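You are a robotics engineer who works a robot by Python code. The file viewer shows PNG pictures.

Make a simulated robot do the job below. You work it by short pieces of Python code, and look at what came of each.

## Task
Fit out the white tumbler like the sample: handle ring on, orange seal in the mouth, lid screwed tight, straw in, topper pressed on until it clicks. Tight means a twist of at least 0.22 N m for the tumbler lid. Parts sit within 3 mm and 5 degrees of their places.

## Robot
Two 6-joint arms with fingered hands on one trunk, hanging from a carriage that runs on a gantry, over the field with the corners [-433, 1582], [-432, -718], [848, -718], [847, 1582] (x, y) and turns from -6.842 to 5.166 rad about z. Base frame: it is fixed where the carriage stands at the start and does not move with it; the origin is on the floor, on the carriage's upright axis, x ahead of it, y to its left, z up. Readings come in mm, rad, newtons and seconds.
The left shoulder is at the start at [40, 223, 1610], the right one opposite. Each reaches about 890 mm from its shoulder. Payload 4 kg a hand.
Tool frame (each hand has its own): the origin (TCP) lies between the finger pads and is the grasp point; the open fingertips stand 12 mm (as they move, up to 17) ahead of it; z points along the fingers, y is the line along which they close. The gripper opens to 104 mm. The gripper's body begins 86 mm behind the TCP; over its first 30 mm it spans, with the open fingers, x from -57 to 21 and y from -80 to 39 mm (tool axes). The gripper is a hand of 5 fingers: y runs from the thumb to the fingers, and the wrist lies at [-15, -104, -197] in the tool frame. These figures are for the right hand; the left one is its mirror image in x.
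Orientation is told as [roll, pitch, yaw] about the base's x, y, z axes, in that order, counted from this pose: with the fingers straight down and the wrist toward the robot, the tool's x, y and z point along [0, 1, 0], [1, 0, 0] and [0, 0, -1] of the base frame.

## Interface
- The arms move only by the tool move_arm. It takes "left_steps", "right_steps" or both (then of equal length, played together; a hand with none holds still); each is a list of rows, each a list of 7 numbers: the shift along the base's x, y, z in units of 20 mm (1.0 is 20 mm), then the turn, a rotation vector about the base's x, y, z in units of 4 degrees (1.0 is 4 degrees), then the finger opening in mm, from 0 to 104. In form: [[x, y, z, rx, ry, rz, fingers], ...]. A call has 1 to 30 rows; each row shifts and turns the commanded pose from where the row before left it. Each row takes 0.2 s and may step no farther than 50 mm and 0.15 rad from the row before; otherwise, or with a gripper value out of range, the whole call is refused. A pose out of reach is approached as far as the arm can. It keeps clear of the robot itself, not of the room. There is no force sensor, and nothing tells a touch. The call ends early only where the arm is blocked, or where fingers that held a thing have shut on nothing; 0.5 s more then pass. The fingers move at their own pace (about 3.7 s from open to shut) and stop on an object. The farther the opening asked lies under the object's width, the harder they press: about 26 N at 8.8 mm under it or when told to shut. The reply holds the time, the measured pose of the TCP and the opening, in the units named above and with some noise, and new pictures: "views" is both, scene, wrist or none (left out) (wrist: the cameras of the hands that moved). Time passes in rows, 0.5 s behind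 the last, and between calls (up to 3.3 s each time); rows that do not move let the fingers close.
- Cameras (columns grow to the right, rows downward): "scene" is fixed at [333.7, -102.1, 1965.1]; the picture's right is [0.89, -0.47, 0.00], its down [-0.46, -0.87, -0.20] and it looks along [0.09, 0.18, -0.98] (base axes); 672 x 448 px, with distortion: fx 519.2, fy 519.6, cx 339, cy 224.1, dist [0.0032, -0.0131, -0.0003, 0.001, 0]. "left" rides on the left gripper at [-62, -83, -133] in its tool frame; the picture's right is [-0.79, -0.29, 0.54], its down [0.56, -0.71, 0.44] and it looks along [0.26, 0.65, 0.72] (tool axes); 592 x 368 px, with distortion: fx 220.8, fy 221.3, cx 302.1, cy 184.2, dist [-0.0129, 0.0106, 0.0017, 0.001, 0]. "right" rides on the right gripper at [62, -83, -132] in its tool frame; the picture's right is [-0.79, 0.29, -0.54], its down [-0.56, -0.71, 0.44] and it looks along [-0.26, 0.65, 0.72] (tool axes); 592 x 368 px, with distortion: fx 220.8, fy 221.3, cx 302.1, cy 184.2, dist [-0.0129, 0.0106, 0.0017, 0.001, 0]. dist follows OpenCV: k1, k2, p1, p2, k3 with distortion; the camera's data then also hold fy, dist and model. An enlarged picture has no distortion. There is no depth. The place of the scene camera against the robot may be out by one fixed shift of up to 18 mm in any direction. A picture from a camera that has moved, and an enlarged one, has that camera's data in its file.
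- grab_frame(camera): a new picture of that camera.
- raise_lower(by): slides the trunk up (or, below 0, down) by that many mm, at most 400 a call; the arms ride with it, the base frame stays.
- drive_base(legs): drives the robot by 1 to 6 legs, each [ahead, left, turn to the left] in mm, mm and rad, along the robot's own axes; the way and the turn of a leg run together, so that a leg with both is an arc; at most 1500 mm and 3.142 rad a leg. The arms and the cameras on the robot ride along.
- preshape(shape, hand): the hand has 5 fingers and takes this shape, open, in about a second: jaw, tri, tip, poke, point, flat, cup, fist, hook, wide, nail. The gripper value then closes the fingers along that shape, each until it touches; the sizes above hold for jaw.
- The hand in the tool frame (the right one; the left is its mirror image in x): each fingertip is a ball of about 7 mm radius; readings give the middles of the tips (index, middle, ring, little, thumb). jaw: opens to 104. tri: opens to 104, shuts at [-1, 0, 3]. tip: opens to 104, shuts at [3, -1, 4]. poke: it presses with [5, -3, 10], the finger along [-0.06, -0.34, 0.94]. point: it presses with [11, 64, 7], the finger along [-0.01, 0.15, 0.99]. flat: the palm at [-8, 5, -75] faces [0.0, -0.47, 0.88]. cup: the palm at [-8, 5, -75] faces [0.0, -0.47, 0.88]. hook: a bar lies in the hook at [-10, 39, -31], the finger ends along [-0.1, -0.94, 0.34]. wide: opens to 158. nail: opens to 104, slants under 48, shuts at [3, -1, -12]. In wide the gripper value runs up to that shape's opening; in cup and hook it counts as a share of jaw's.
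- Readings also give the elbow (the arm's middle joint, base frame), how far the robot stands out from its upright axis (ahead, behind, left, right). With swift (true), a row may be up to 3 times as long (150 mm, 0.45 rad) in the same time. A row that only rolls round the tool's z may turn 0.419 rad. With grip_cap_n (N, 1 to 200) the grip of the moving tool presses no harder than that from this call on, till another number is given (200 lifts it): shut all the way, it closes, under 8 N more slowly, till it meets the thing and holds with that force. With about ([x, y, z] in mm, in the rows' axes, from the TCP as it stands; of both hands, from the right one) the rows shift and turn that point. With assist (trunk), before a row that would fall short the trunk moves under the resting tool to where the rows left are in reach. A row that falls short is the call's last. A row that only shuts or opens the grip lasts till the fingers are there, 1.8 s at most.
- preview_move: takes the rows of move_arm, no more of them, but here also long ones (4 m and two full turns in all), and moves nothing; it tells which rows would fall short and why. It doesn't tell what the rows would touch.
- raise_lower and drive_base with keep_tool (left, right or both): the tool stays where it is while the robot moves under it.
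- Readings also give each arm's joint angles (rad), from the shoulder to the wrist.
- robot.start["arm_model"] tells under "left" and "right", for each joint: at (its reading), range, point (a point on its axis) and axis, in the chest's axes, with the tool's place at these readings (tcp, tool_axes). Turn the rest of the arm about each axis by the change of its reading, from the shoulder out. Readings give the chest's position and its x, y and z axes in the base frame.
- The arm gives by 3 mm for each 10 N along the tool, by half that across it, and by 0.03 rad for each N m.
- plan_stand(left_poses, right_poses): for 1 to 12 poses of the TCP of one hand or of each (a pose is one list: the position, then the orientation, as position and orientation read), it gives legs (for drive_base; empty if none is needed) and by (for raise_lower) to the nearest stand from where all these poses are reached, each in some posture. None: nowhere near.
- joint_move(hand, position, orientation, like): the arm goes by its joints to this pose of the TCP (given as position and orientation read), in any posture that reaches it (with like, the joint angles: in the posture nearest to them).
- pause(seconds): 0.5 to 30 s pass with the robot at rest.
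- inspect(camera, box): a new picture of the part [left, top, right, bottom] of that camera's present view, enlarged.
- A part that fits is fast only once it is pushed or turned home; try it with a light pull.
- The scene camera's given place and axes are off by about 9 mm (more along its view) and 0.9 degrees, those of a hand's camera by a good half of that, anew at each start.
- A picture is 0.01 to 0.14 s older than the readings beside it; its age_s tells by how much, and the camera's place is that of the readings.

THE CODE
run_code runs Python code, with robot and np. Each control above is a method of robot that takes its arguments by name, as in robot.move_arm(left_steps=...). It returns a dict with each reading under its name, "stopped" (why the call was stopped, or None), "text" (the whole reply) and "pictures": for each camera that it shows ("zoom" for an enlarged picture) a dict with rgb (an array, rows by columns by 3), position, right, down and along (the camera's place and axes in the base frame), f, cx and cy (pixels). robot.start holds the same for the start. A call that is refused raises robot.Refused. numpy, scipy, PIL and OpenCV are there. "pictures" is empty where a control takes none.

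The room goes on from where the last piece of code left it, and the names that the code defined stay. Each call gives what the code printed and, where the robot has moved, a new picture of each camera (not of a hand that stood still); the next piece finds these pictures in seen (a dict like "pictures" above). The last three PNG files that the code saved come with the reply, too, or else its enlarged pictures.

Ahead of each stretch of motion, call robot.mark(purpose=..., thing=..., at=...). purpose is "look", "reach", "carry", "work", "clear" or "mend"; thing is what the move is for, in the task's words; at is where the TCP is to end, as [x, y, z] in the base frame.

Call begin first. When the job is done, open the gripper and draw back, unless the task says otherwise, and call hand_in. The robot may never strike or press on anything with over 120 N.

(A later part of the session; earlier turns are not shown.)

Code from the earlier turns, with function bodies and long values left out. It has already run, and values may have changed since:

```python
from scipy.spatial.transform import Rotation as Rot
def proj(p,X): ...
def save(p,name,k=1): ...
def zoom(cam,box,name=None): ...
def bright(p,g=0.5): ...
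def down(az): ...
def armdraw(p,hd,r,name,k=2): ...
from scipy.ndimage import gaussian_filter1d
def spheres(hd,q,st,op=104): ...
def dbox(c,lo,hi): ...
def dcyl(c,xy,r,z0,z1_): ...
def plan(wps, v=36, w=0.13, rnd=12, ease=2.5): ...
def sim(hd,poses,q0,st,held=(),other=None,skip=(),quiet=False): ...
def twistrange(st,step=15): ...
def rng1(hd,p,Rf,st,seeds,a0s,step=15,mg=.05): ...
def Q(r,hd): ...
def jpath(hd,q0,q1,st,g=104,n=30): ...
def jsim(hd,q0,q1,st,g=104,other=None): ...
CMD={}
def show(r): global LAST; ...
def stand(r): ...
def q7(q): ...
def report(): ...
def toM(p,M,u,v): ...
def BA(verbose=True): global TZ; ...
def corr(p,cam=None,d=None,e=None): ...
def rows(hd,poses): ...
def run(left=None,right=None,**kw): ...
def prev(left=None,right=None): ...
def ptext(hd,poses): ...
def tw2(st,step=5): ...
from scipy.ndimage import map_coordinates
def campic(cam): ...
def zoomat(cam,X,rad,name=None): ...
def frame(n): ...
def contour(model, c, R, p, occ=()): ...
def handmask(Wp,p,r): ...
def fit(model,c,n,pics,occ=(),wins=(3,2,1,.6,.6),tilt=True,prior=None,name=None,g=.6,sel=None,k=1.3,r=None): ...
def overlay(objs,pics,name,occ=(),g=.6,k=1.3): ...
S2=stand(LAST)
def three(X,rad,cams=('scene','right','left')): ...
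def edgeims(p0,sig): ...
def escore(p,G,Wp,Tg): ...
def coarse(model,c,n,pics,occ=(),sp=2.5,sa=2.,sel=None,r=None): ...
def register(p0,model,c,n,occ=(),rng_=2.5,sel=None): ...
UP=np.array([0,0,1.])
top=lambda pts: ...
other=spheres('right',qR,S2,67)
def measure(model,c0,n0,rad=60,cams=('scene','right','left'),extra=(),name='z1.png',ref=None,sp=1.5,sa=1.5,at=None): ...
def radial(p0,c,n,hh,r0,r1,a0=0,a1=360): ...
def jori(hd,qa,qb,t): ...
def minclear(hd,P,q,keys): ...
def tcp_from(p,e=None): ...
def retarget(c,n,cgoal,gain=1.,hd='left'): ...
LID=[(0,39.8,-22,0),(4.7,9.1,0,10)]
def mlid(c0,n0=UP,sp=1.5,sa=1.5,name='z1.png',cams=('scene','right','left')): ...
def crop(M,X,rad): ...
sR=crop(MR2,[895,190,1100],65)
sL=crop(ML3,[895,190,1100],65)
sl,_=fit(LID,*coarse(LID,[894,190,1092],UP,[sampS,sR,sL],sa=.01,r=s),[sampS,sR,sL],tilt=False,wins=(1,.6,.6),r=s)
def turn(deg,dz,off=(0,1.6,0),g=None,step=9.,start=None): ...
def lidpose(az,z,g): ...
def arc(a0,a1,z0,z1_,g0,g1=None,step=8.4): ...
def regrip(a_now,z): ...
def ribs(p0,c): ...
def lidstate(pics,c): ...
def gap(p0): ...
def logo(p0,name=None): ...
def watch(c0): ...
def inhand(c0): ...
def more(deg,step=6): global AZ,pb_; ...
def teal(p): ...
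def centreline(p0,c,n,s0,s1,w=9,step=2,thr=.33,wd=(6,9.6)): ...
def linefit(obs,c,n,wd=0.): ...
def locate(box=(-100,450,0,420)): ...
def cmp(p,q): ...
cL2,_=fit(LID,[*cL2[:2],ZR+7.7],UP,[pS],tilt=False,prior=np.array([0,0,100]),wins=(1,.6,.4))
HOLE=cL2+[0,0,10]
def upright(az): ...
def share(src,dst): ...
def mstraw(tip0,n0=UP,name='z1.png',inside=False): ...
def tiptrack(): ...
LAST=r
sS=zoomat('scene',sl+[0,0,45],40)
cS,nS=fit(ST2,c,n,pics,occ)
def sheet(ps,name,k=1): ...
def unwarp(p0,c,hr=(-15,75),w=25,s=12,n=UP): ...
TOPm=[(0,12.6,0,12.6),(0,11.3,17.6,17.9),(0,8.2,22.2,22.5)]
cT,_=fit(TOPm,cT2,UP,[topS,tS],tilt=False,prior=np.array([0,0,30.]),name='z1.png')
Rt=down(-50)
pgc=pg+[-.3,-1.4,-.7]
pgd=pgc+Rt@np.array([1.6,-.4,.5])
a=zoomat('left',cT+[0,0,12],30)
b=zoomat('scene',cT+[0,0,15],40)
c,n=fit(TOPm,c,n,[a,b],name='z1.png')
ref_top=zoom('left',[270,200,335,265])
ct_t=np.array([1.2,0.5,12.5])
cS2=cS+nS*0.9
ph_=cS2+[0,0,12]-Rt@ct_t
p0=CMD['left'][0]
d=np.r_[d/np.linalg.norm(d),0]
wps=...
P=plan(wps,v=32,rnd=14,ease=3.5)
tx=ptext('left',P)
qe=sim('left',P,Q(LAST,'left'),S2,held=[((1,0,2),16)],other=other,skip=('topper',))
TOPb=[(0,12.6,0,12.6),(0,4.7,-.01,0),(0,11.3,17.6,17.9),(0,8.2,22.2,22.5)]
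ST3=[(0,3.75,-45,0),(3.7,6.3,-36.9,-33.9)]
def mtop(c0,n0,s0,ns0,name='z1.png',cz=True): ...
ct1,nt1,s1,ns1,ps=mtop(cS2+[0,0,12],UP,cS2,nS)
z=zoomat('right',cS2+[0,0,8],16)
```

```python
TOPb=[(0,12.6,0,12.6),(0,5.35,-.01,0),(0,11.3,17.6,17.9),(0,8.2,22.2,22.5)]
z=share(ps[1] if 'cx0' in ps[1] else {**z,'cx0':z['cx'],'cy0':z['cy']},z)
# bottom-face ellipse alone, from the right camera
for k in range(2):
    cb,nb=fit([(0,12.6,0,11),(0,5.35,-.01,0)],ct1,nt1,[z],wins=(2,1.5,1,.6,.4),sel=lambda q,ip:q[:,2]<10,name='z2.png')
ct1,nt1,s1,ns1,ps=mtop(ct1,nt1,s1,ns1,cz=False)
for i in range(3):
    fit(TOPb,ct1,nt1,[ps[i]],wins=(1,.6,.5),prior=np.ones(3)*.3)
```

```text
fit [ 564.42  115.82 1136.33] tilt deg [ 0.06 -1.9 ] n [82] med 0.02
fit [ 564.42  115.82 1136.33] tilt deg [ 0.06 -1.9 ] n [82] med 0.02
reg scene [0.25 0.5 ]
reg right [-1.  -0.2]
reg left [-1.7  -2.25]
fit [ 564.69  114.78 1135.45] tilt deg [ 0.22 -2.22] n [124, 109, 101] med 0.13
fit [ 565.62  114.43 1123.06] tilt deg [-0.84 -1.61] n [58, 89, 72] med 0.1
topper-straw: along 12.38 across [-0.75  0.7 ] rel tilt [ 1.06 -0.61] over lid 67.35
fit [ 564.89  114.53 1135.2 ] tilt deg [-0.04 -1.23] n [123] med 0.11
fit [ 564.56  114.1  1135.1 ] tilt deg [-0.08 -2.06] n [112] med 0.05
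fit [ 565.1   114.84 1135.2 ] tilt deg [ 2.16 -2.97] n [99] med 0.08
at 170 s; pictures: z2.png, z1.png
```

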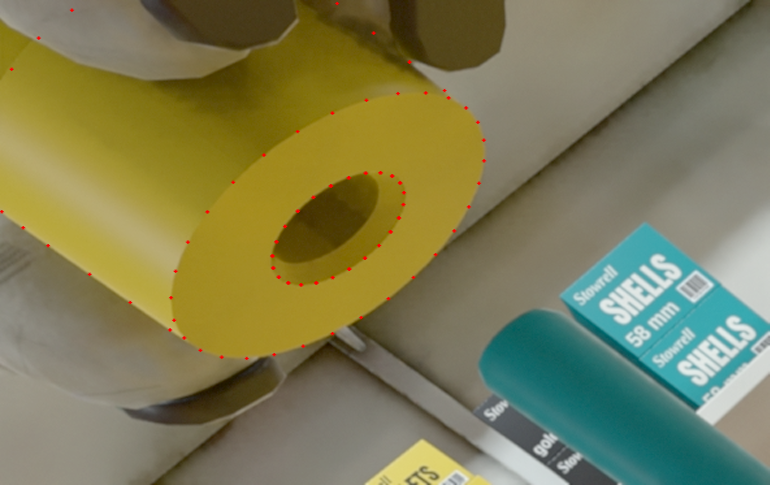

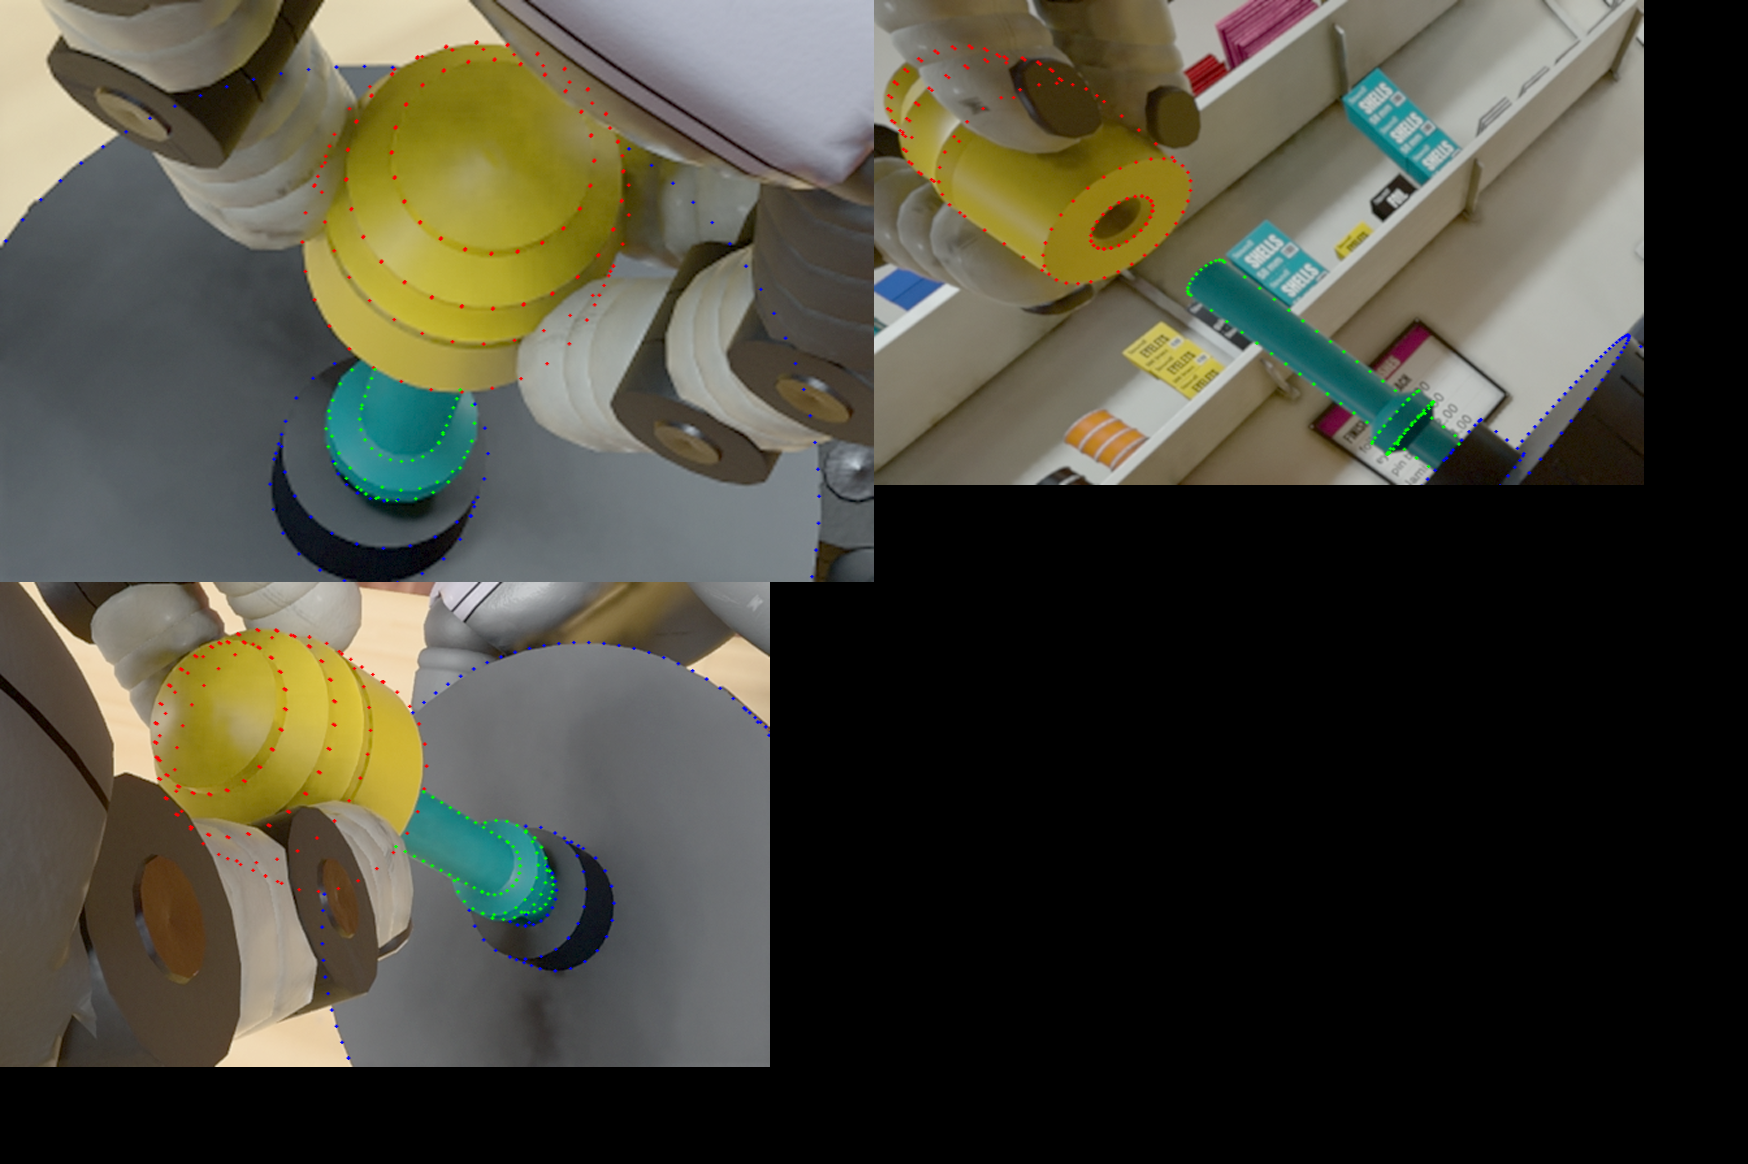

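```python
def aim(c,n,cg,ng):
    p0,R0,g=CMD['left'];dR=Rot.from_rotvec(np.cross(n,ng)).as_matrix();return (np.array(cg)+dR@(p0-c),dR@R0,g)
def nn_(a,b): v=np.r_[np.radians([a,b]),1];return v/np.linalg.norm(v)
g1=aim(ct1,nn_(.1,-2.0),s1+[0.05,0,1.5],nn_(-.3,-1.1))
r=run(left=plan([CMD['left'],g1],v=5))
ct2,nt2,s2,ns2,ps=mtop(s1+[0,0,1.5],nn_(-.3,-1.1),s1,ns1,cz=False)
z=zoomat('right',s1,16);save(bright(z,.7),'z2.png',1.5)
```

```text
t 171.4 stopped None chest [110.6, -71.1, 1535.9] [112.3, -73.1, 0.272]
  left [562.7, 113.1, 1139.5] [-0.003, -0.014, -0.874] open 16.5 q [ 0.3  -0.03  1.65 -2.58  1.63  2.13]
  right [567.3, 119.6, 993.0] [1.432, -0.006, 0.433] open 64.2 q [ 0.35 -0.11  0.75  1.63 -1.   -0.57]
  err left [-2.81 -0.84  2.57] [ 0.17  0.02 -0.06] tips [[-7.7, 15.9, 4.2], [10.0, 14.3, 3.9], [0.3, -15.8, 3.4]]
reg scene [0.1  0.45]
reg right [-1.  -0.2]
reg left [-0.35 -2.  ]
fit [ 565.27  113.43 1125.71] tilt deg [-0.43 -1.55] n [115, 98, 94] med 0.12
fit [ 565.63  114.38 1123.1 ] tilt deg [-0.75 -1.71] n [43, 95, 60] med 0.1
topper-straw: along 2.64 across [-0.33 -0.87] rel tilt [0.32 0.16] over lid 57.61
at 171 s; pictures: scene, left, z1.png, z2.png
```

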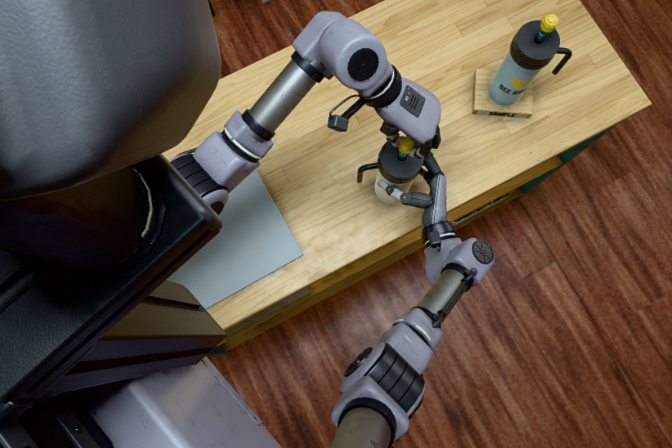

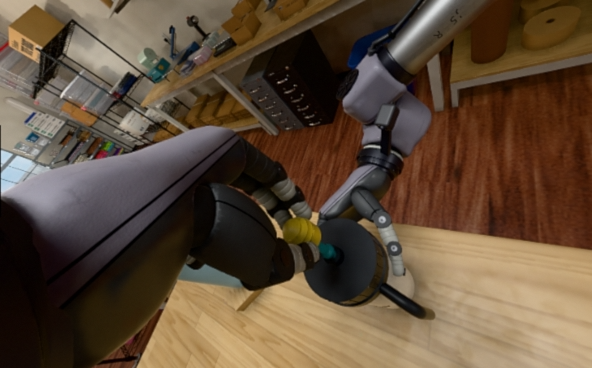

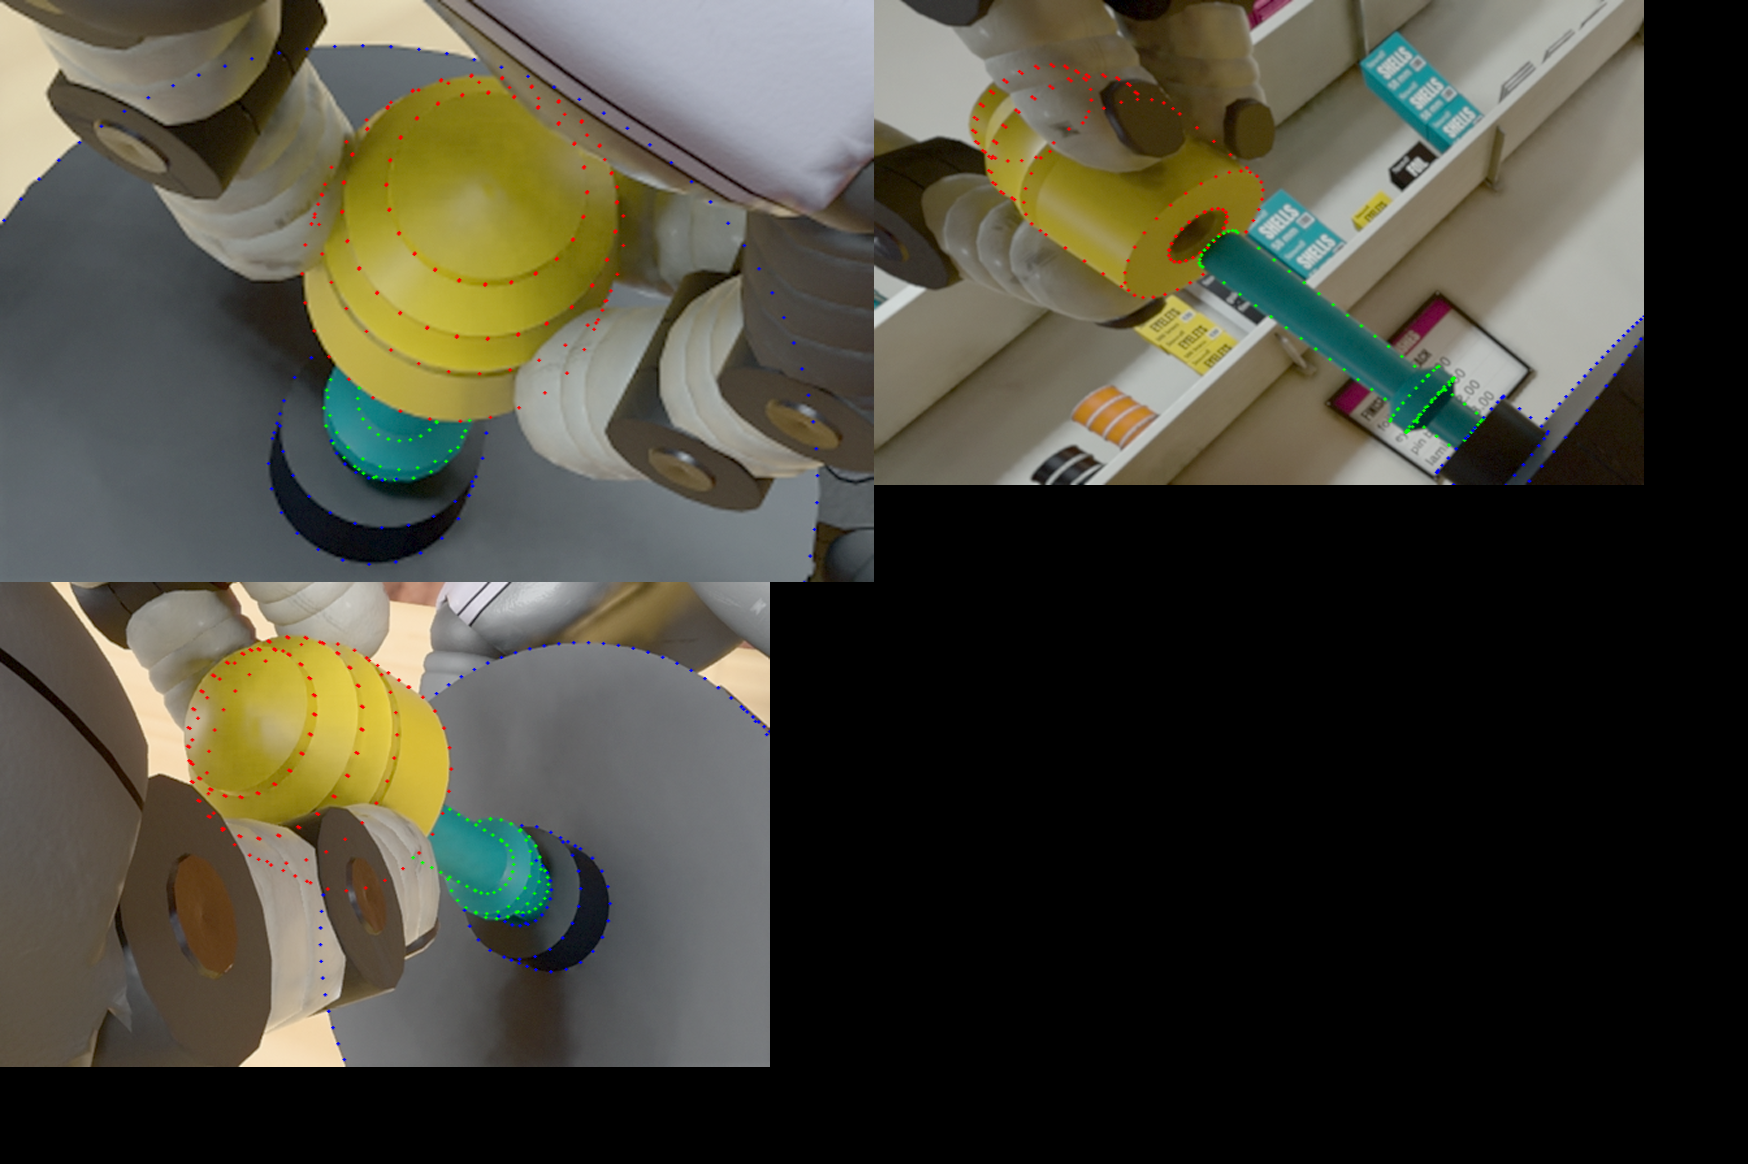

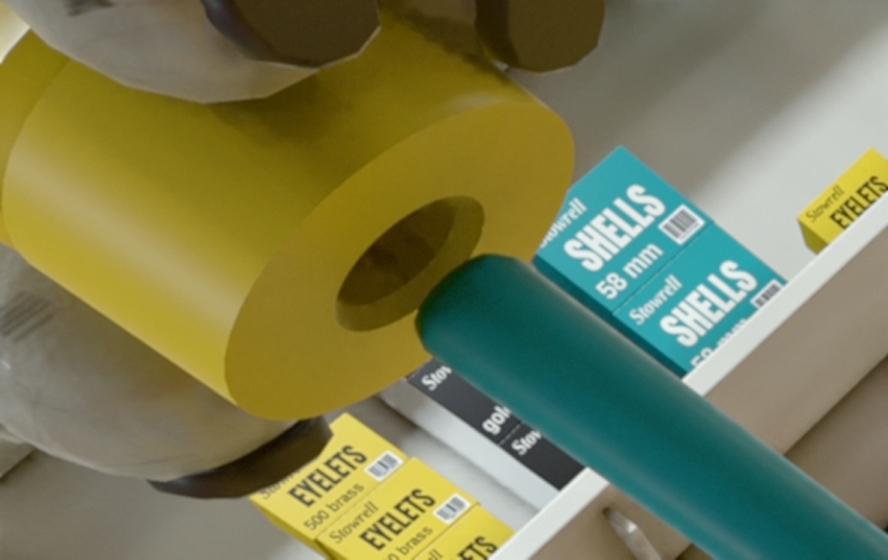

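```python
p0,R0,g=CMD['left']
r=run(left=[(p0+[.45,1.2,-1.2],R0,0),(p0+[.5,1.3,-3],R0,0),(p0+[.55,1.4,-5],R0,0),(p0+[.6,1.5,-7.5],R0,0)])
ct3,nt3,s3,ns3,ps=mtop(ct2+[.5,1.3,-7],nt2,s2,ns2,cz=True)
z=zoomat('right',s1+[0,0,-4],16);save(bright(z,.7),'z2.png',1.5)
```

```text
t 172.7 stopped None chest [110.6, -71.0, 1535.9] [112.3, -73.1, 0.272]
  left [565.6, 115.2, 1131.8] [-0.003, -0.014, -0.874] open 17.0 q [ 0.3  -0.02  1.63 -2.57  1.61  2.12]
  right [567.3, 119.7, 993.0] [1.43, -0.006, 0.432] open 64.2 q [ 0.35 -0.11  0.75  1.63 -1.   -0.57]
  err left [-0.51 -0.24  2.37] [ 0.17  0.02 -0.06] tips [[-7.7, 15.9, 4.2], [10.0, 14.3, 3.9], [0.3, -15.8, 3.4]]
reg scene [0.15 0.5 ]
reg right [-1.05 -0.15]
reg left [ 0.4  -2.05]
fit [ 566.39  116.2  1119.06] tilt deg [ 0.63 -1.55] n [125, 99, 104] med 0.13
fit [ 566.09  115.63 1123.09] tilt deg [-0.8  -1.35] n [38, 72, 53] med 0.09
topper-straw: along -4.05 across [0.25 0.48] rel tilt [ 1.43 -0.2 ] over lid 50.96
at 173 s; pictures: scene, left, z1.png, z2.png
```

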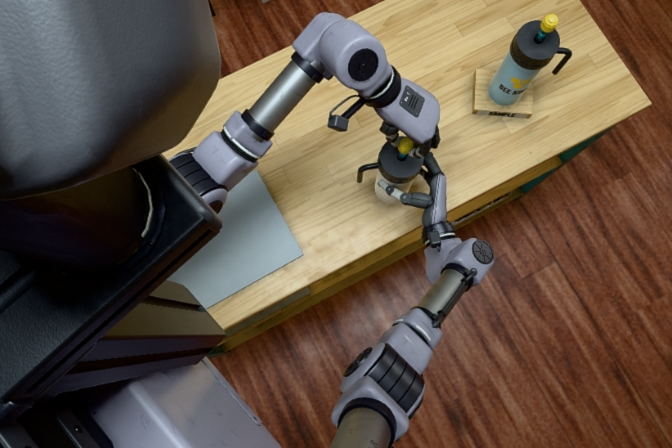

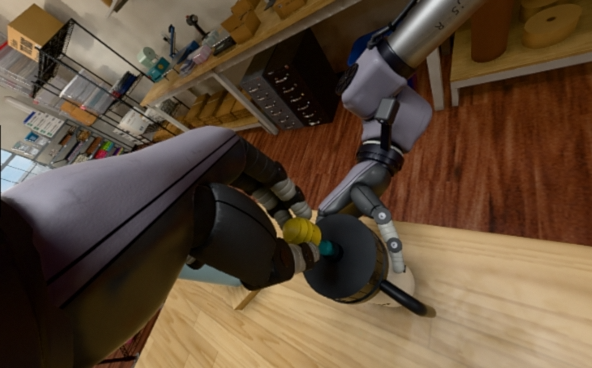

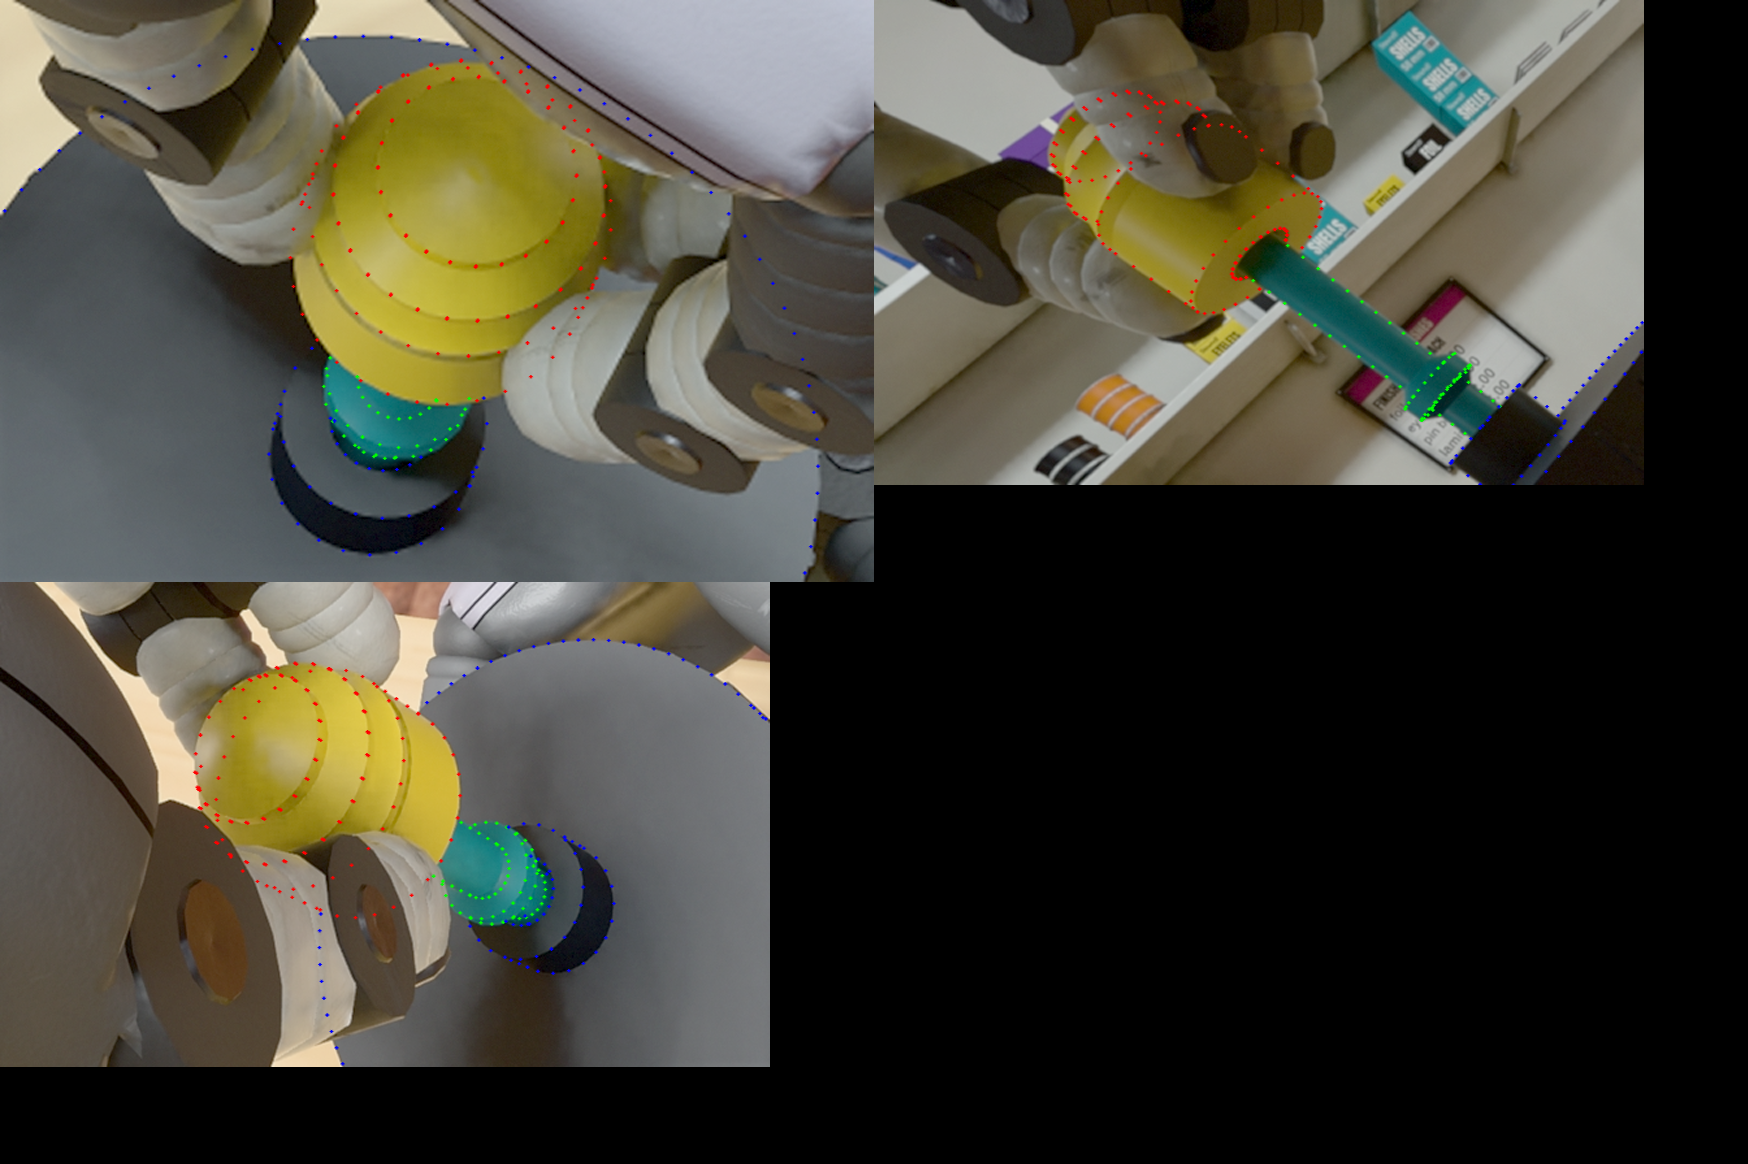

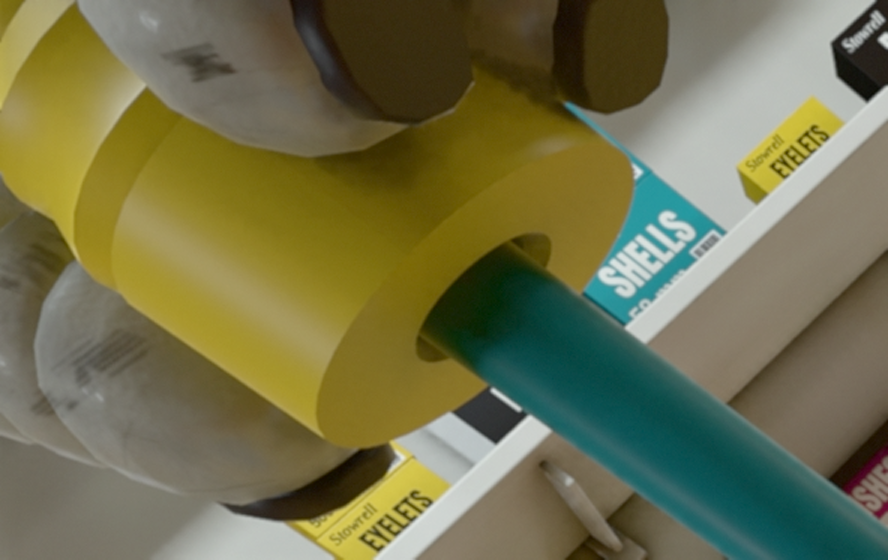

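```python
p0,R0,g=CMD['left'];pfree=p0.copy();zfree=ct3[2]
robot.mark(purpose='work',thing='topper',at=[float(x) for x in p0+[0,0,-6]])
r=run(left=[(p0+[0,.02*d,-d],R0,0) for d in(2,4,6,7.5,9,10)])
ct4,nt4,s4,ns4,ps=mtop(ct3+[0,0,-5],nt3,s3,ns3,cz=True)
z=zoomat('right',s1+[0,0,-8],16);save(bright(z,.7),'z2.png',1.5)
now=zoom('left',[270,200,335,265]);sheet([ref_top,now],'z3.png')
```

```text
t 174.4 stopped None chest [110.8, -71.0, 1536.0] [112.3, -73.1, 0.272]
  left [565.2, 115.3, 1123.6] [-0.001, -0.017, -0.877] open 16.8 q [ 0.29 -0.02  1.62 -2.57  1.59  2.1 ]
  right [567.6, 119.7, 992.9] [1.428, -0.006, 0.432] open 64.2 q [ 0.35 -0.11  0.75  1.62 -1.   -0.57]
  err left [-0.91 -0.34  4.17] [ 0.12 -0.18 -0.23] tips [[-7.1, 16.3, 2.6], [10.1, 14.7, 2.4], [0.3, -15.8, 3.4]]
reg scene [0.25 0.45]
reg right [-0.85 -0.2 ]
reg left [ 0.45 -1.4 ]
fit [ 566.16  116.15 1112.52] tilt deg [ 0.3  -1.69] n [125, 96, 105] med 0.12
fit [ 565.96  115.18 1123.08] tilt deg [-0.85 -2.04] n [23, 69, 45] med 0.07
topper-straw: along -10.59 across [0.04 0.6 ] rel tilt [1.15 0.35] over lid 44.42
at 174 s; pictures: scene, left, z1.png, z2.png, z3.png
```

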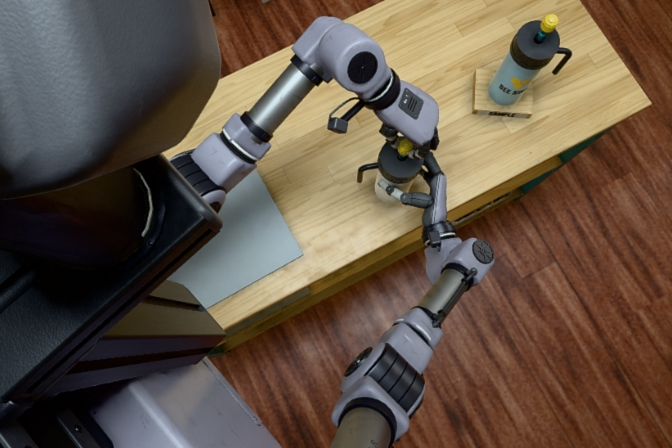

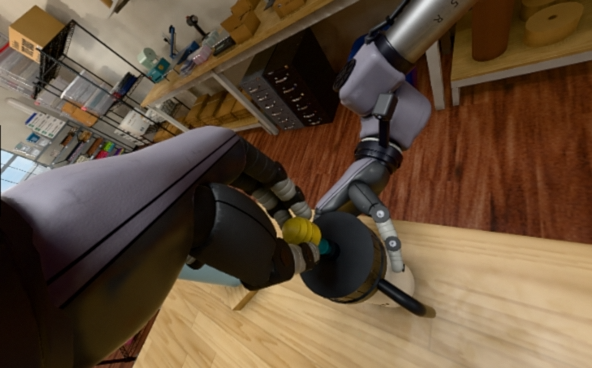

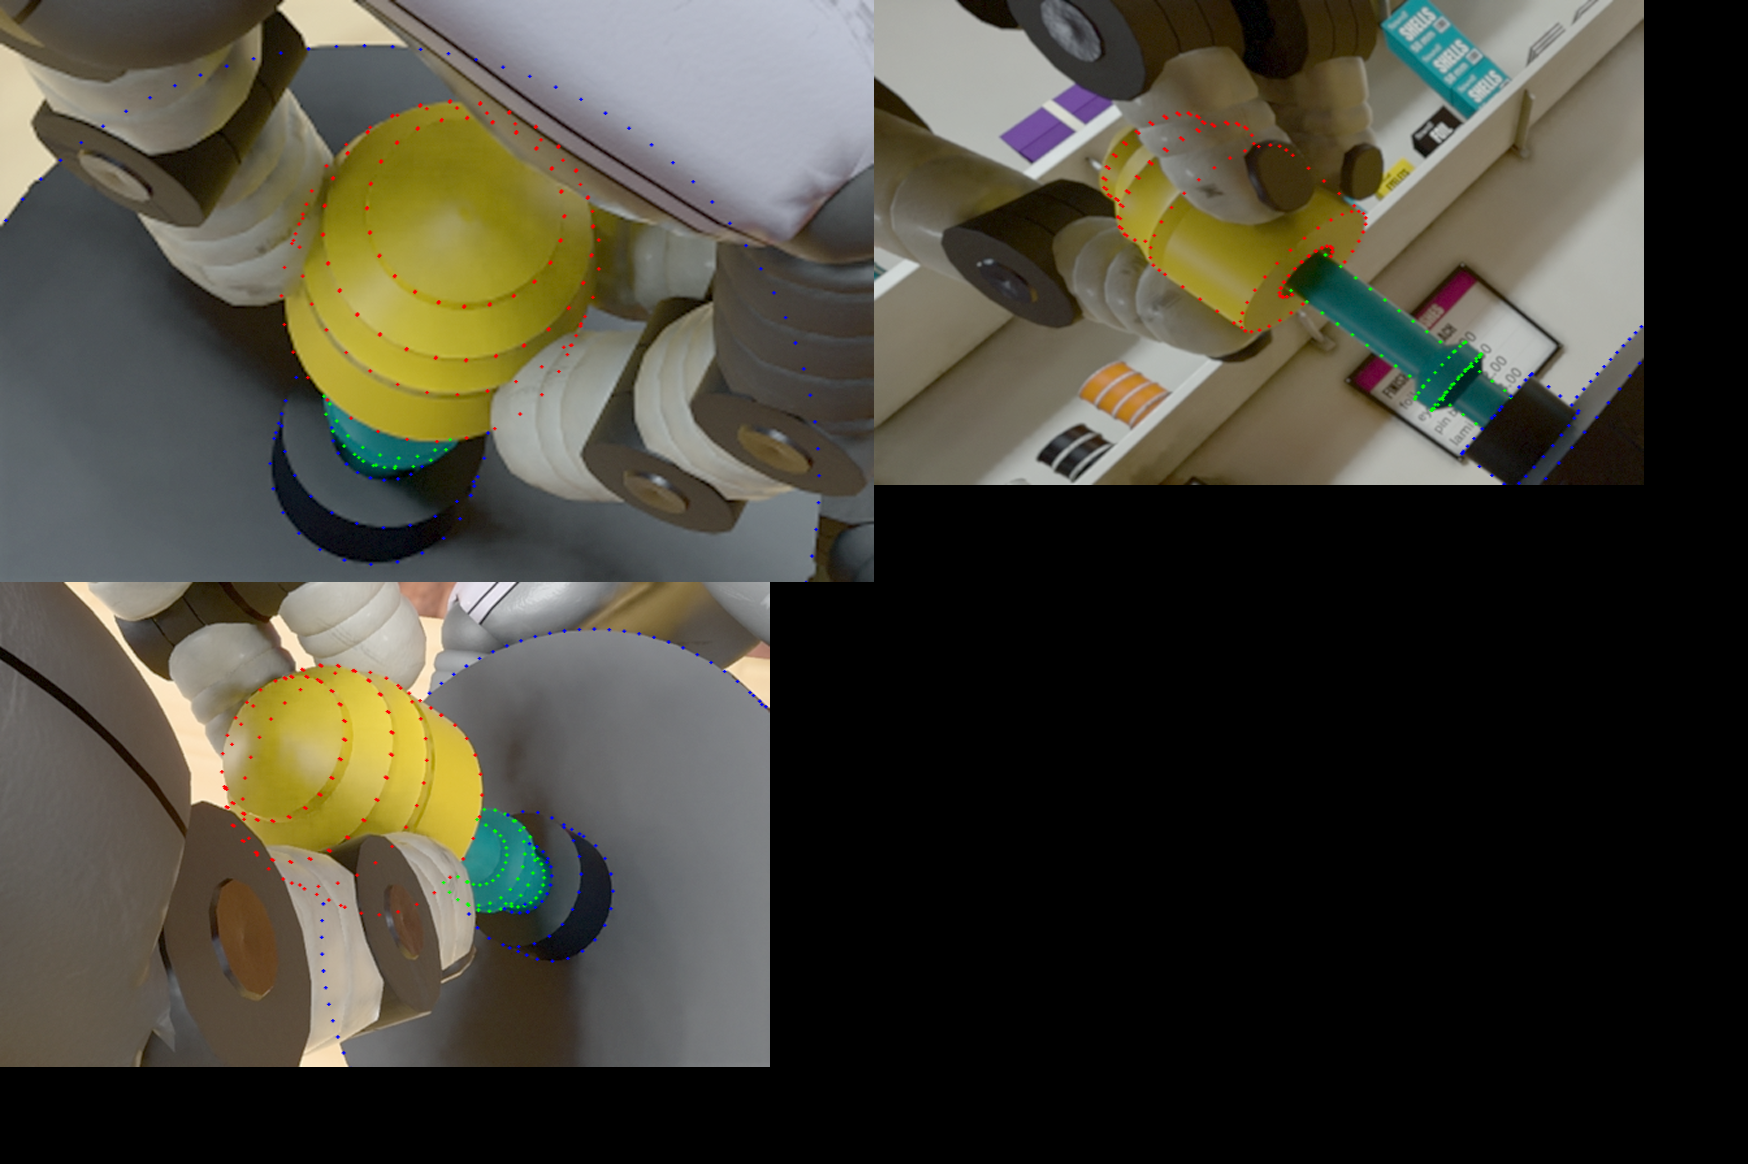

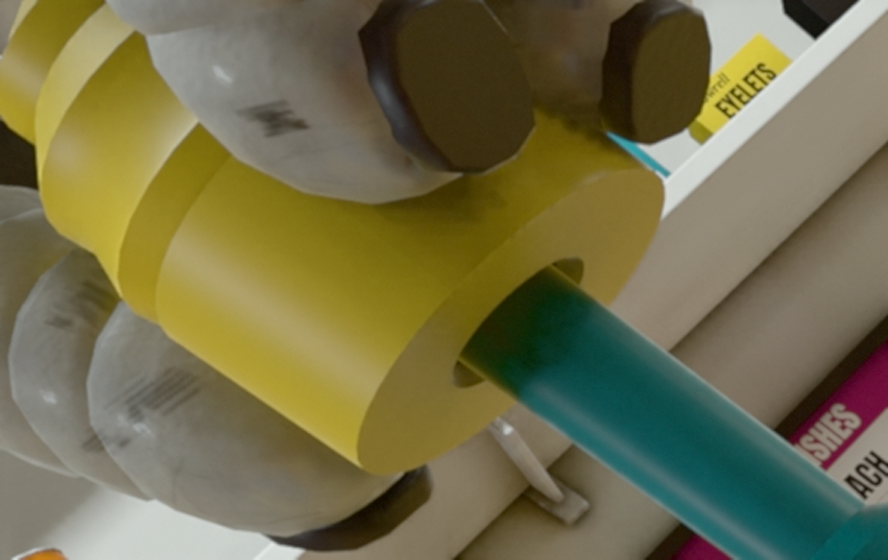

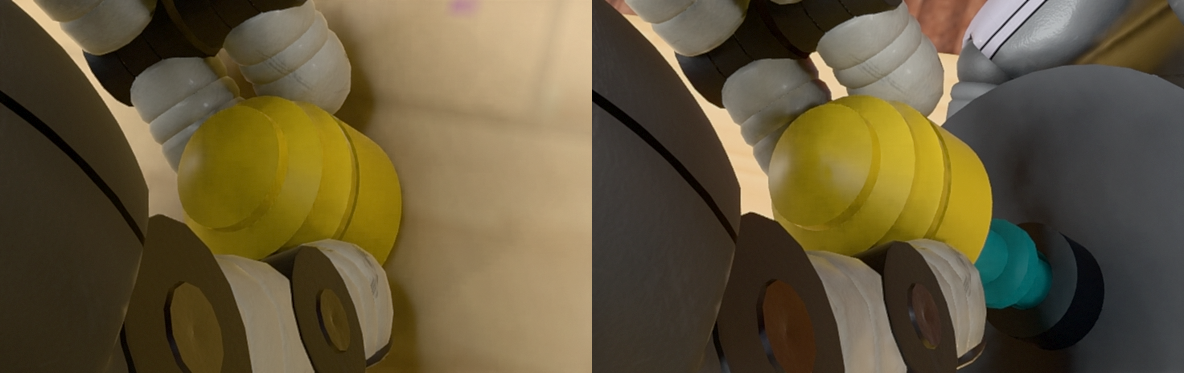

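```python
sp_=[dict(sR),dict(sL),dict(sS)]
occ=[(TOPb,sl+[0,0,45],np.eye(3)),(ST3,sl+[0,0,55],np.eye(3))]
for p in sp_[:2]:
    c,_=fit(TOPb,sl+[0,0,45],UP,[p],[occ[1]],wins=(1.5,1.2,1),tilt=False,prior=np.array([3,3,0]),sel=lambda q,ip:(q[:,2]<13)&(np.hypot(q[:,0],q[:,1])>8))
    print('  topper over lid',c[2]-sl[2])
def prof(p0,c,off):
    p=corr(p0);v=np.cross(UP,c-p['position']);v/=np.linalg.norm(v);hs=np.arange(0,60,.05)
    f=p0['rgb'].astype(np.float32);o=[]
    for sg in(1,-1):
        uv=proj(p,c+np.outer(hs,UP)+sg*off*v);o.append(np.c_[tuple(map_coordinates(f[...,k],[uv[:,1],uv[:,0]],order=1) for k in range(3))])
    return hs,np.linalg.norm(gaussian_filter1d(o[0],6,axis=0,order=1),axis=1)+np.linalg.norm(gaussian_filter1d(o[1],6,axis=0,order=1),axis=1)
mine=zoomat('right',cL2+[0,0,35],42);register(mine,LID,cL2,UP,[],rng_=2,sel=lambda q:q[:,2]>-1)
save(np.hstack([unwarp(sR,sl,hr=(-3,62),w=17,s=16),unwarp(sL,sl,hr=(-3,62),w=17,s=16),unwarp(mine,cL2,hr=(-3,62),w=17,s=16)]),'z1.png')
```

```text
fit [ 892.23  189.57 1138.89] tilt deg [-0. -0.] n [44] med 0.17
  topper over lid 44.67090013289385
fit [ 892.2   189.6  1138.89] tilt deg [-0. -0.] n [53] med 0.26
  topper over lid 44.673531024856175
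reg right [-0.9 -0.1]
at 174 s; pictures: z1.png
```

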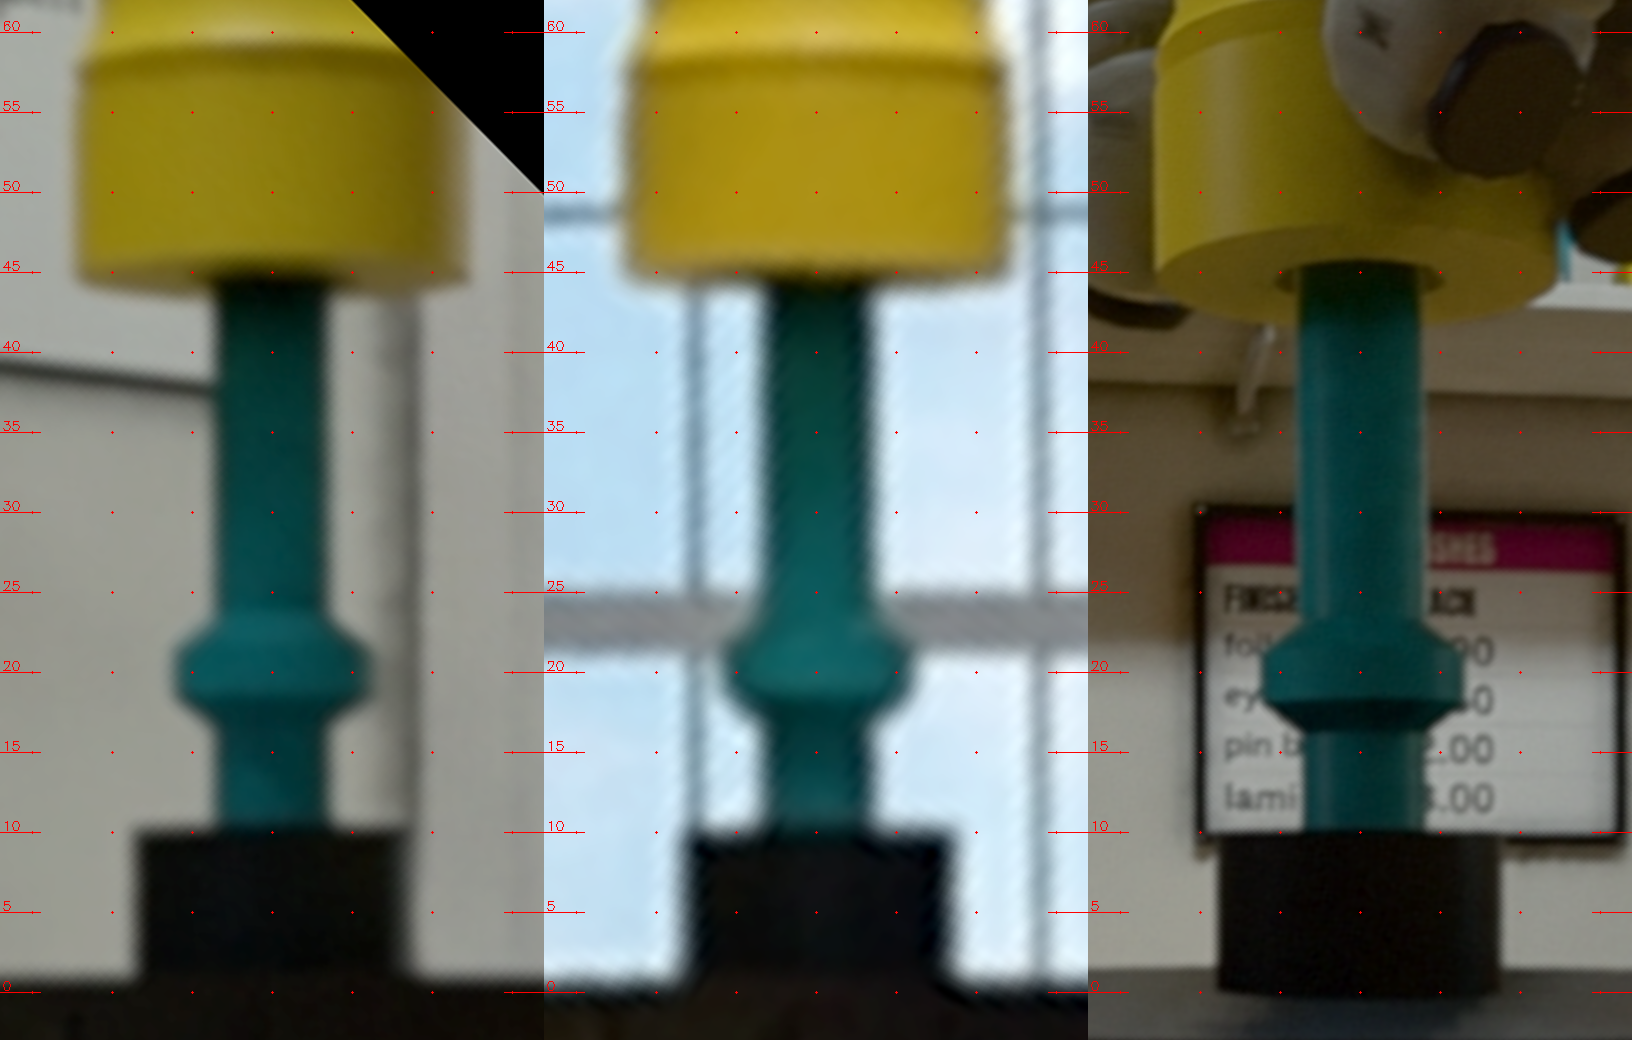

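```python
p0,R0,g=CMD['left']
r=run(left=[(p0+[0,0,-d],R0,0) for d in(1.8,3.5)])
ct5,nt5,s5,ns5,ps=mtop(ct4,nt4,s4,ns4,cz=False)
now=zoom('left',[270,200,335,265]);sheet([ref_top,now],'z3.png')
```

```text
t 175.3 stopped None chest [112.5, -70.8, 1534.8] [112.3, -73.0, 0.272]
  left [564.8, 115.3, 1124.2] [-0.001, -0.021, -0.876] open 17.7 q [ 0.28 -0.02  1.62 -2.57  1.59  2.1 ]
  right [567.6, 119.9, 993.0] [1.432, -0.007, 0.433] open 64.2 q [ 0.35 -0.11  0.75  1.63 -1.   -0.57]
  err left [-1.31 -0.34  8.27] [-0.06 -0.33 -0.18] tips [[-7.0, 14.6, 2.6], [9.5, 13.9, 2.5], [0.3, -15.8, 3.4]]
reg scene [0.1  0.35]
reg right [-0.85 -0.1 ]
reg left [ 0.3 -1. ]
fit [ 566.2   115.78 1112.45] tilt deg [ 0.47 -1.55] n [111, 96, 97] med 0.12
fit [ 565.96  114.67 1123.07] tilt deg [-0.87 -2.28] n [22, 67, 44] med 0.08
topper-straw: along -10.66 across [0.08 0.68] rel tilt [1.35 0.73] over lid 44.35
at 175 s; pictures: scene, z1.png, z3.png
```

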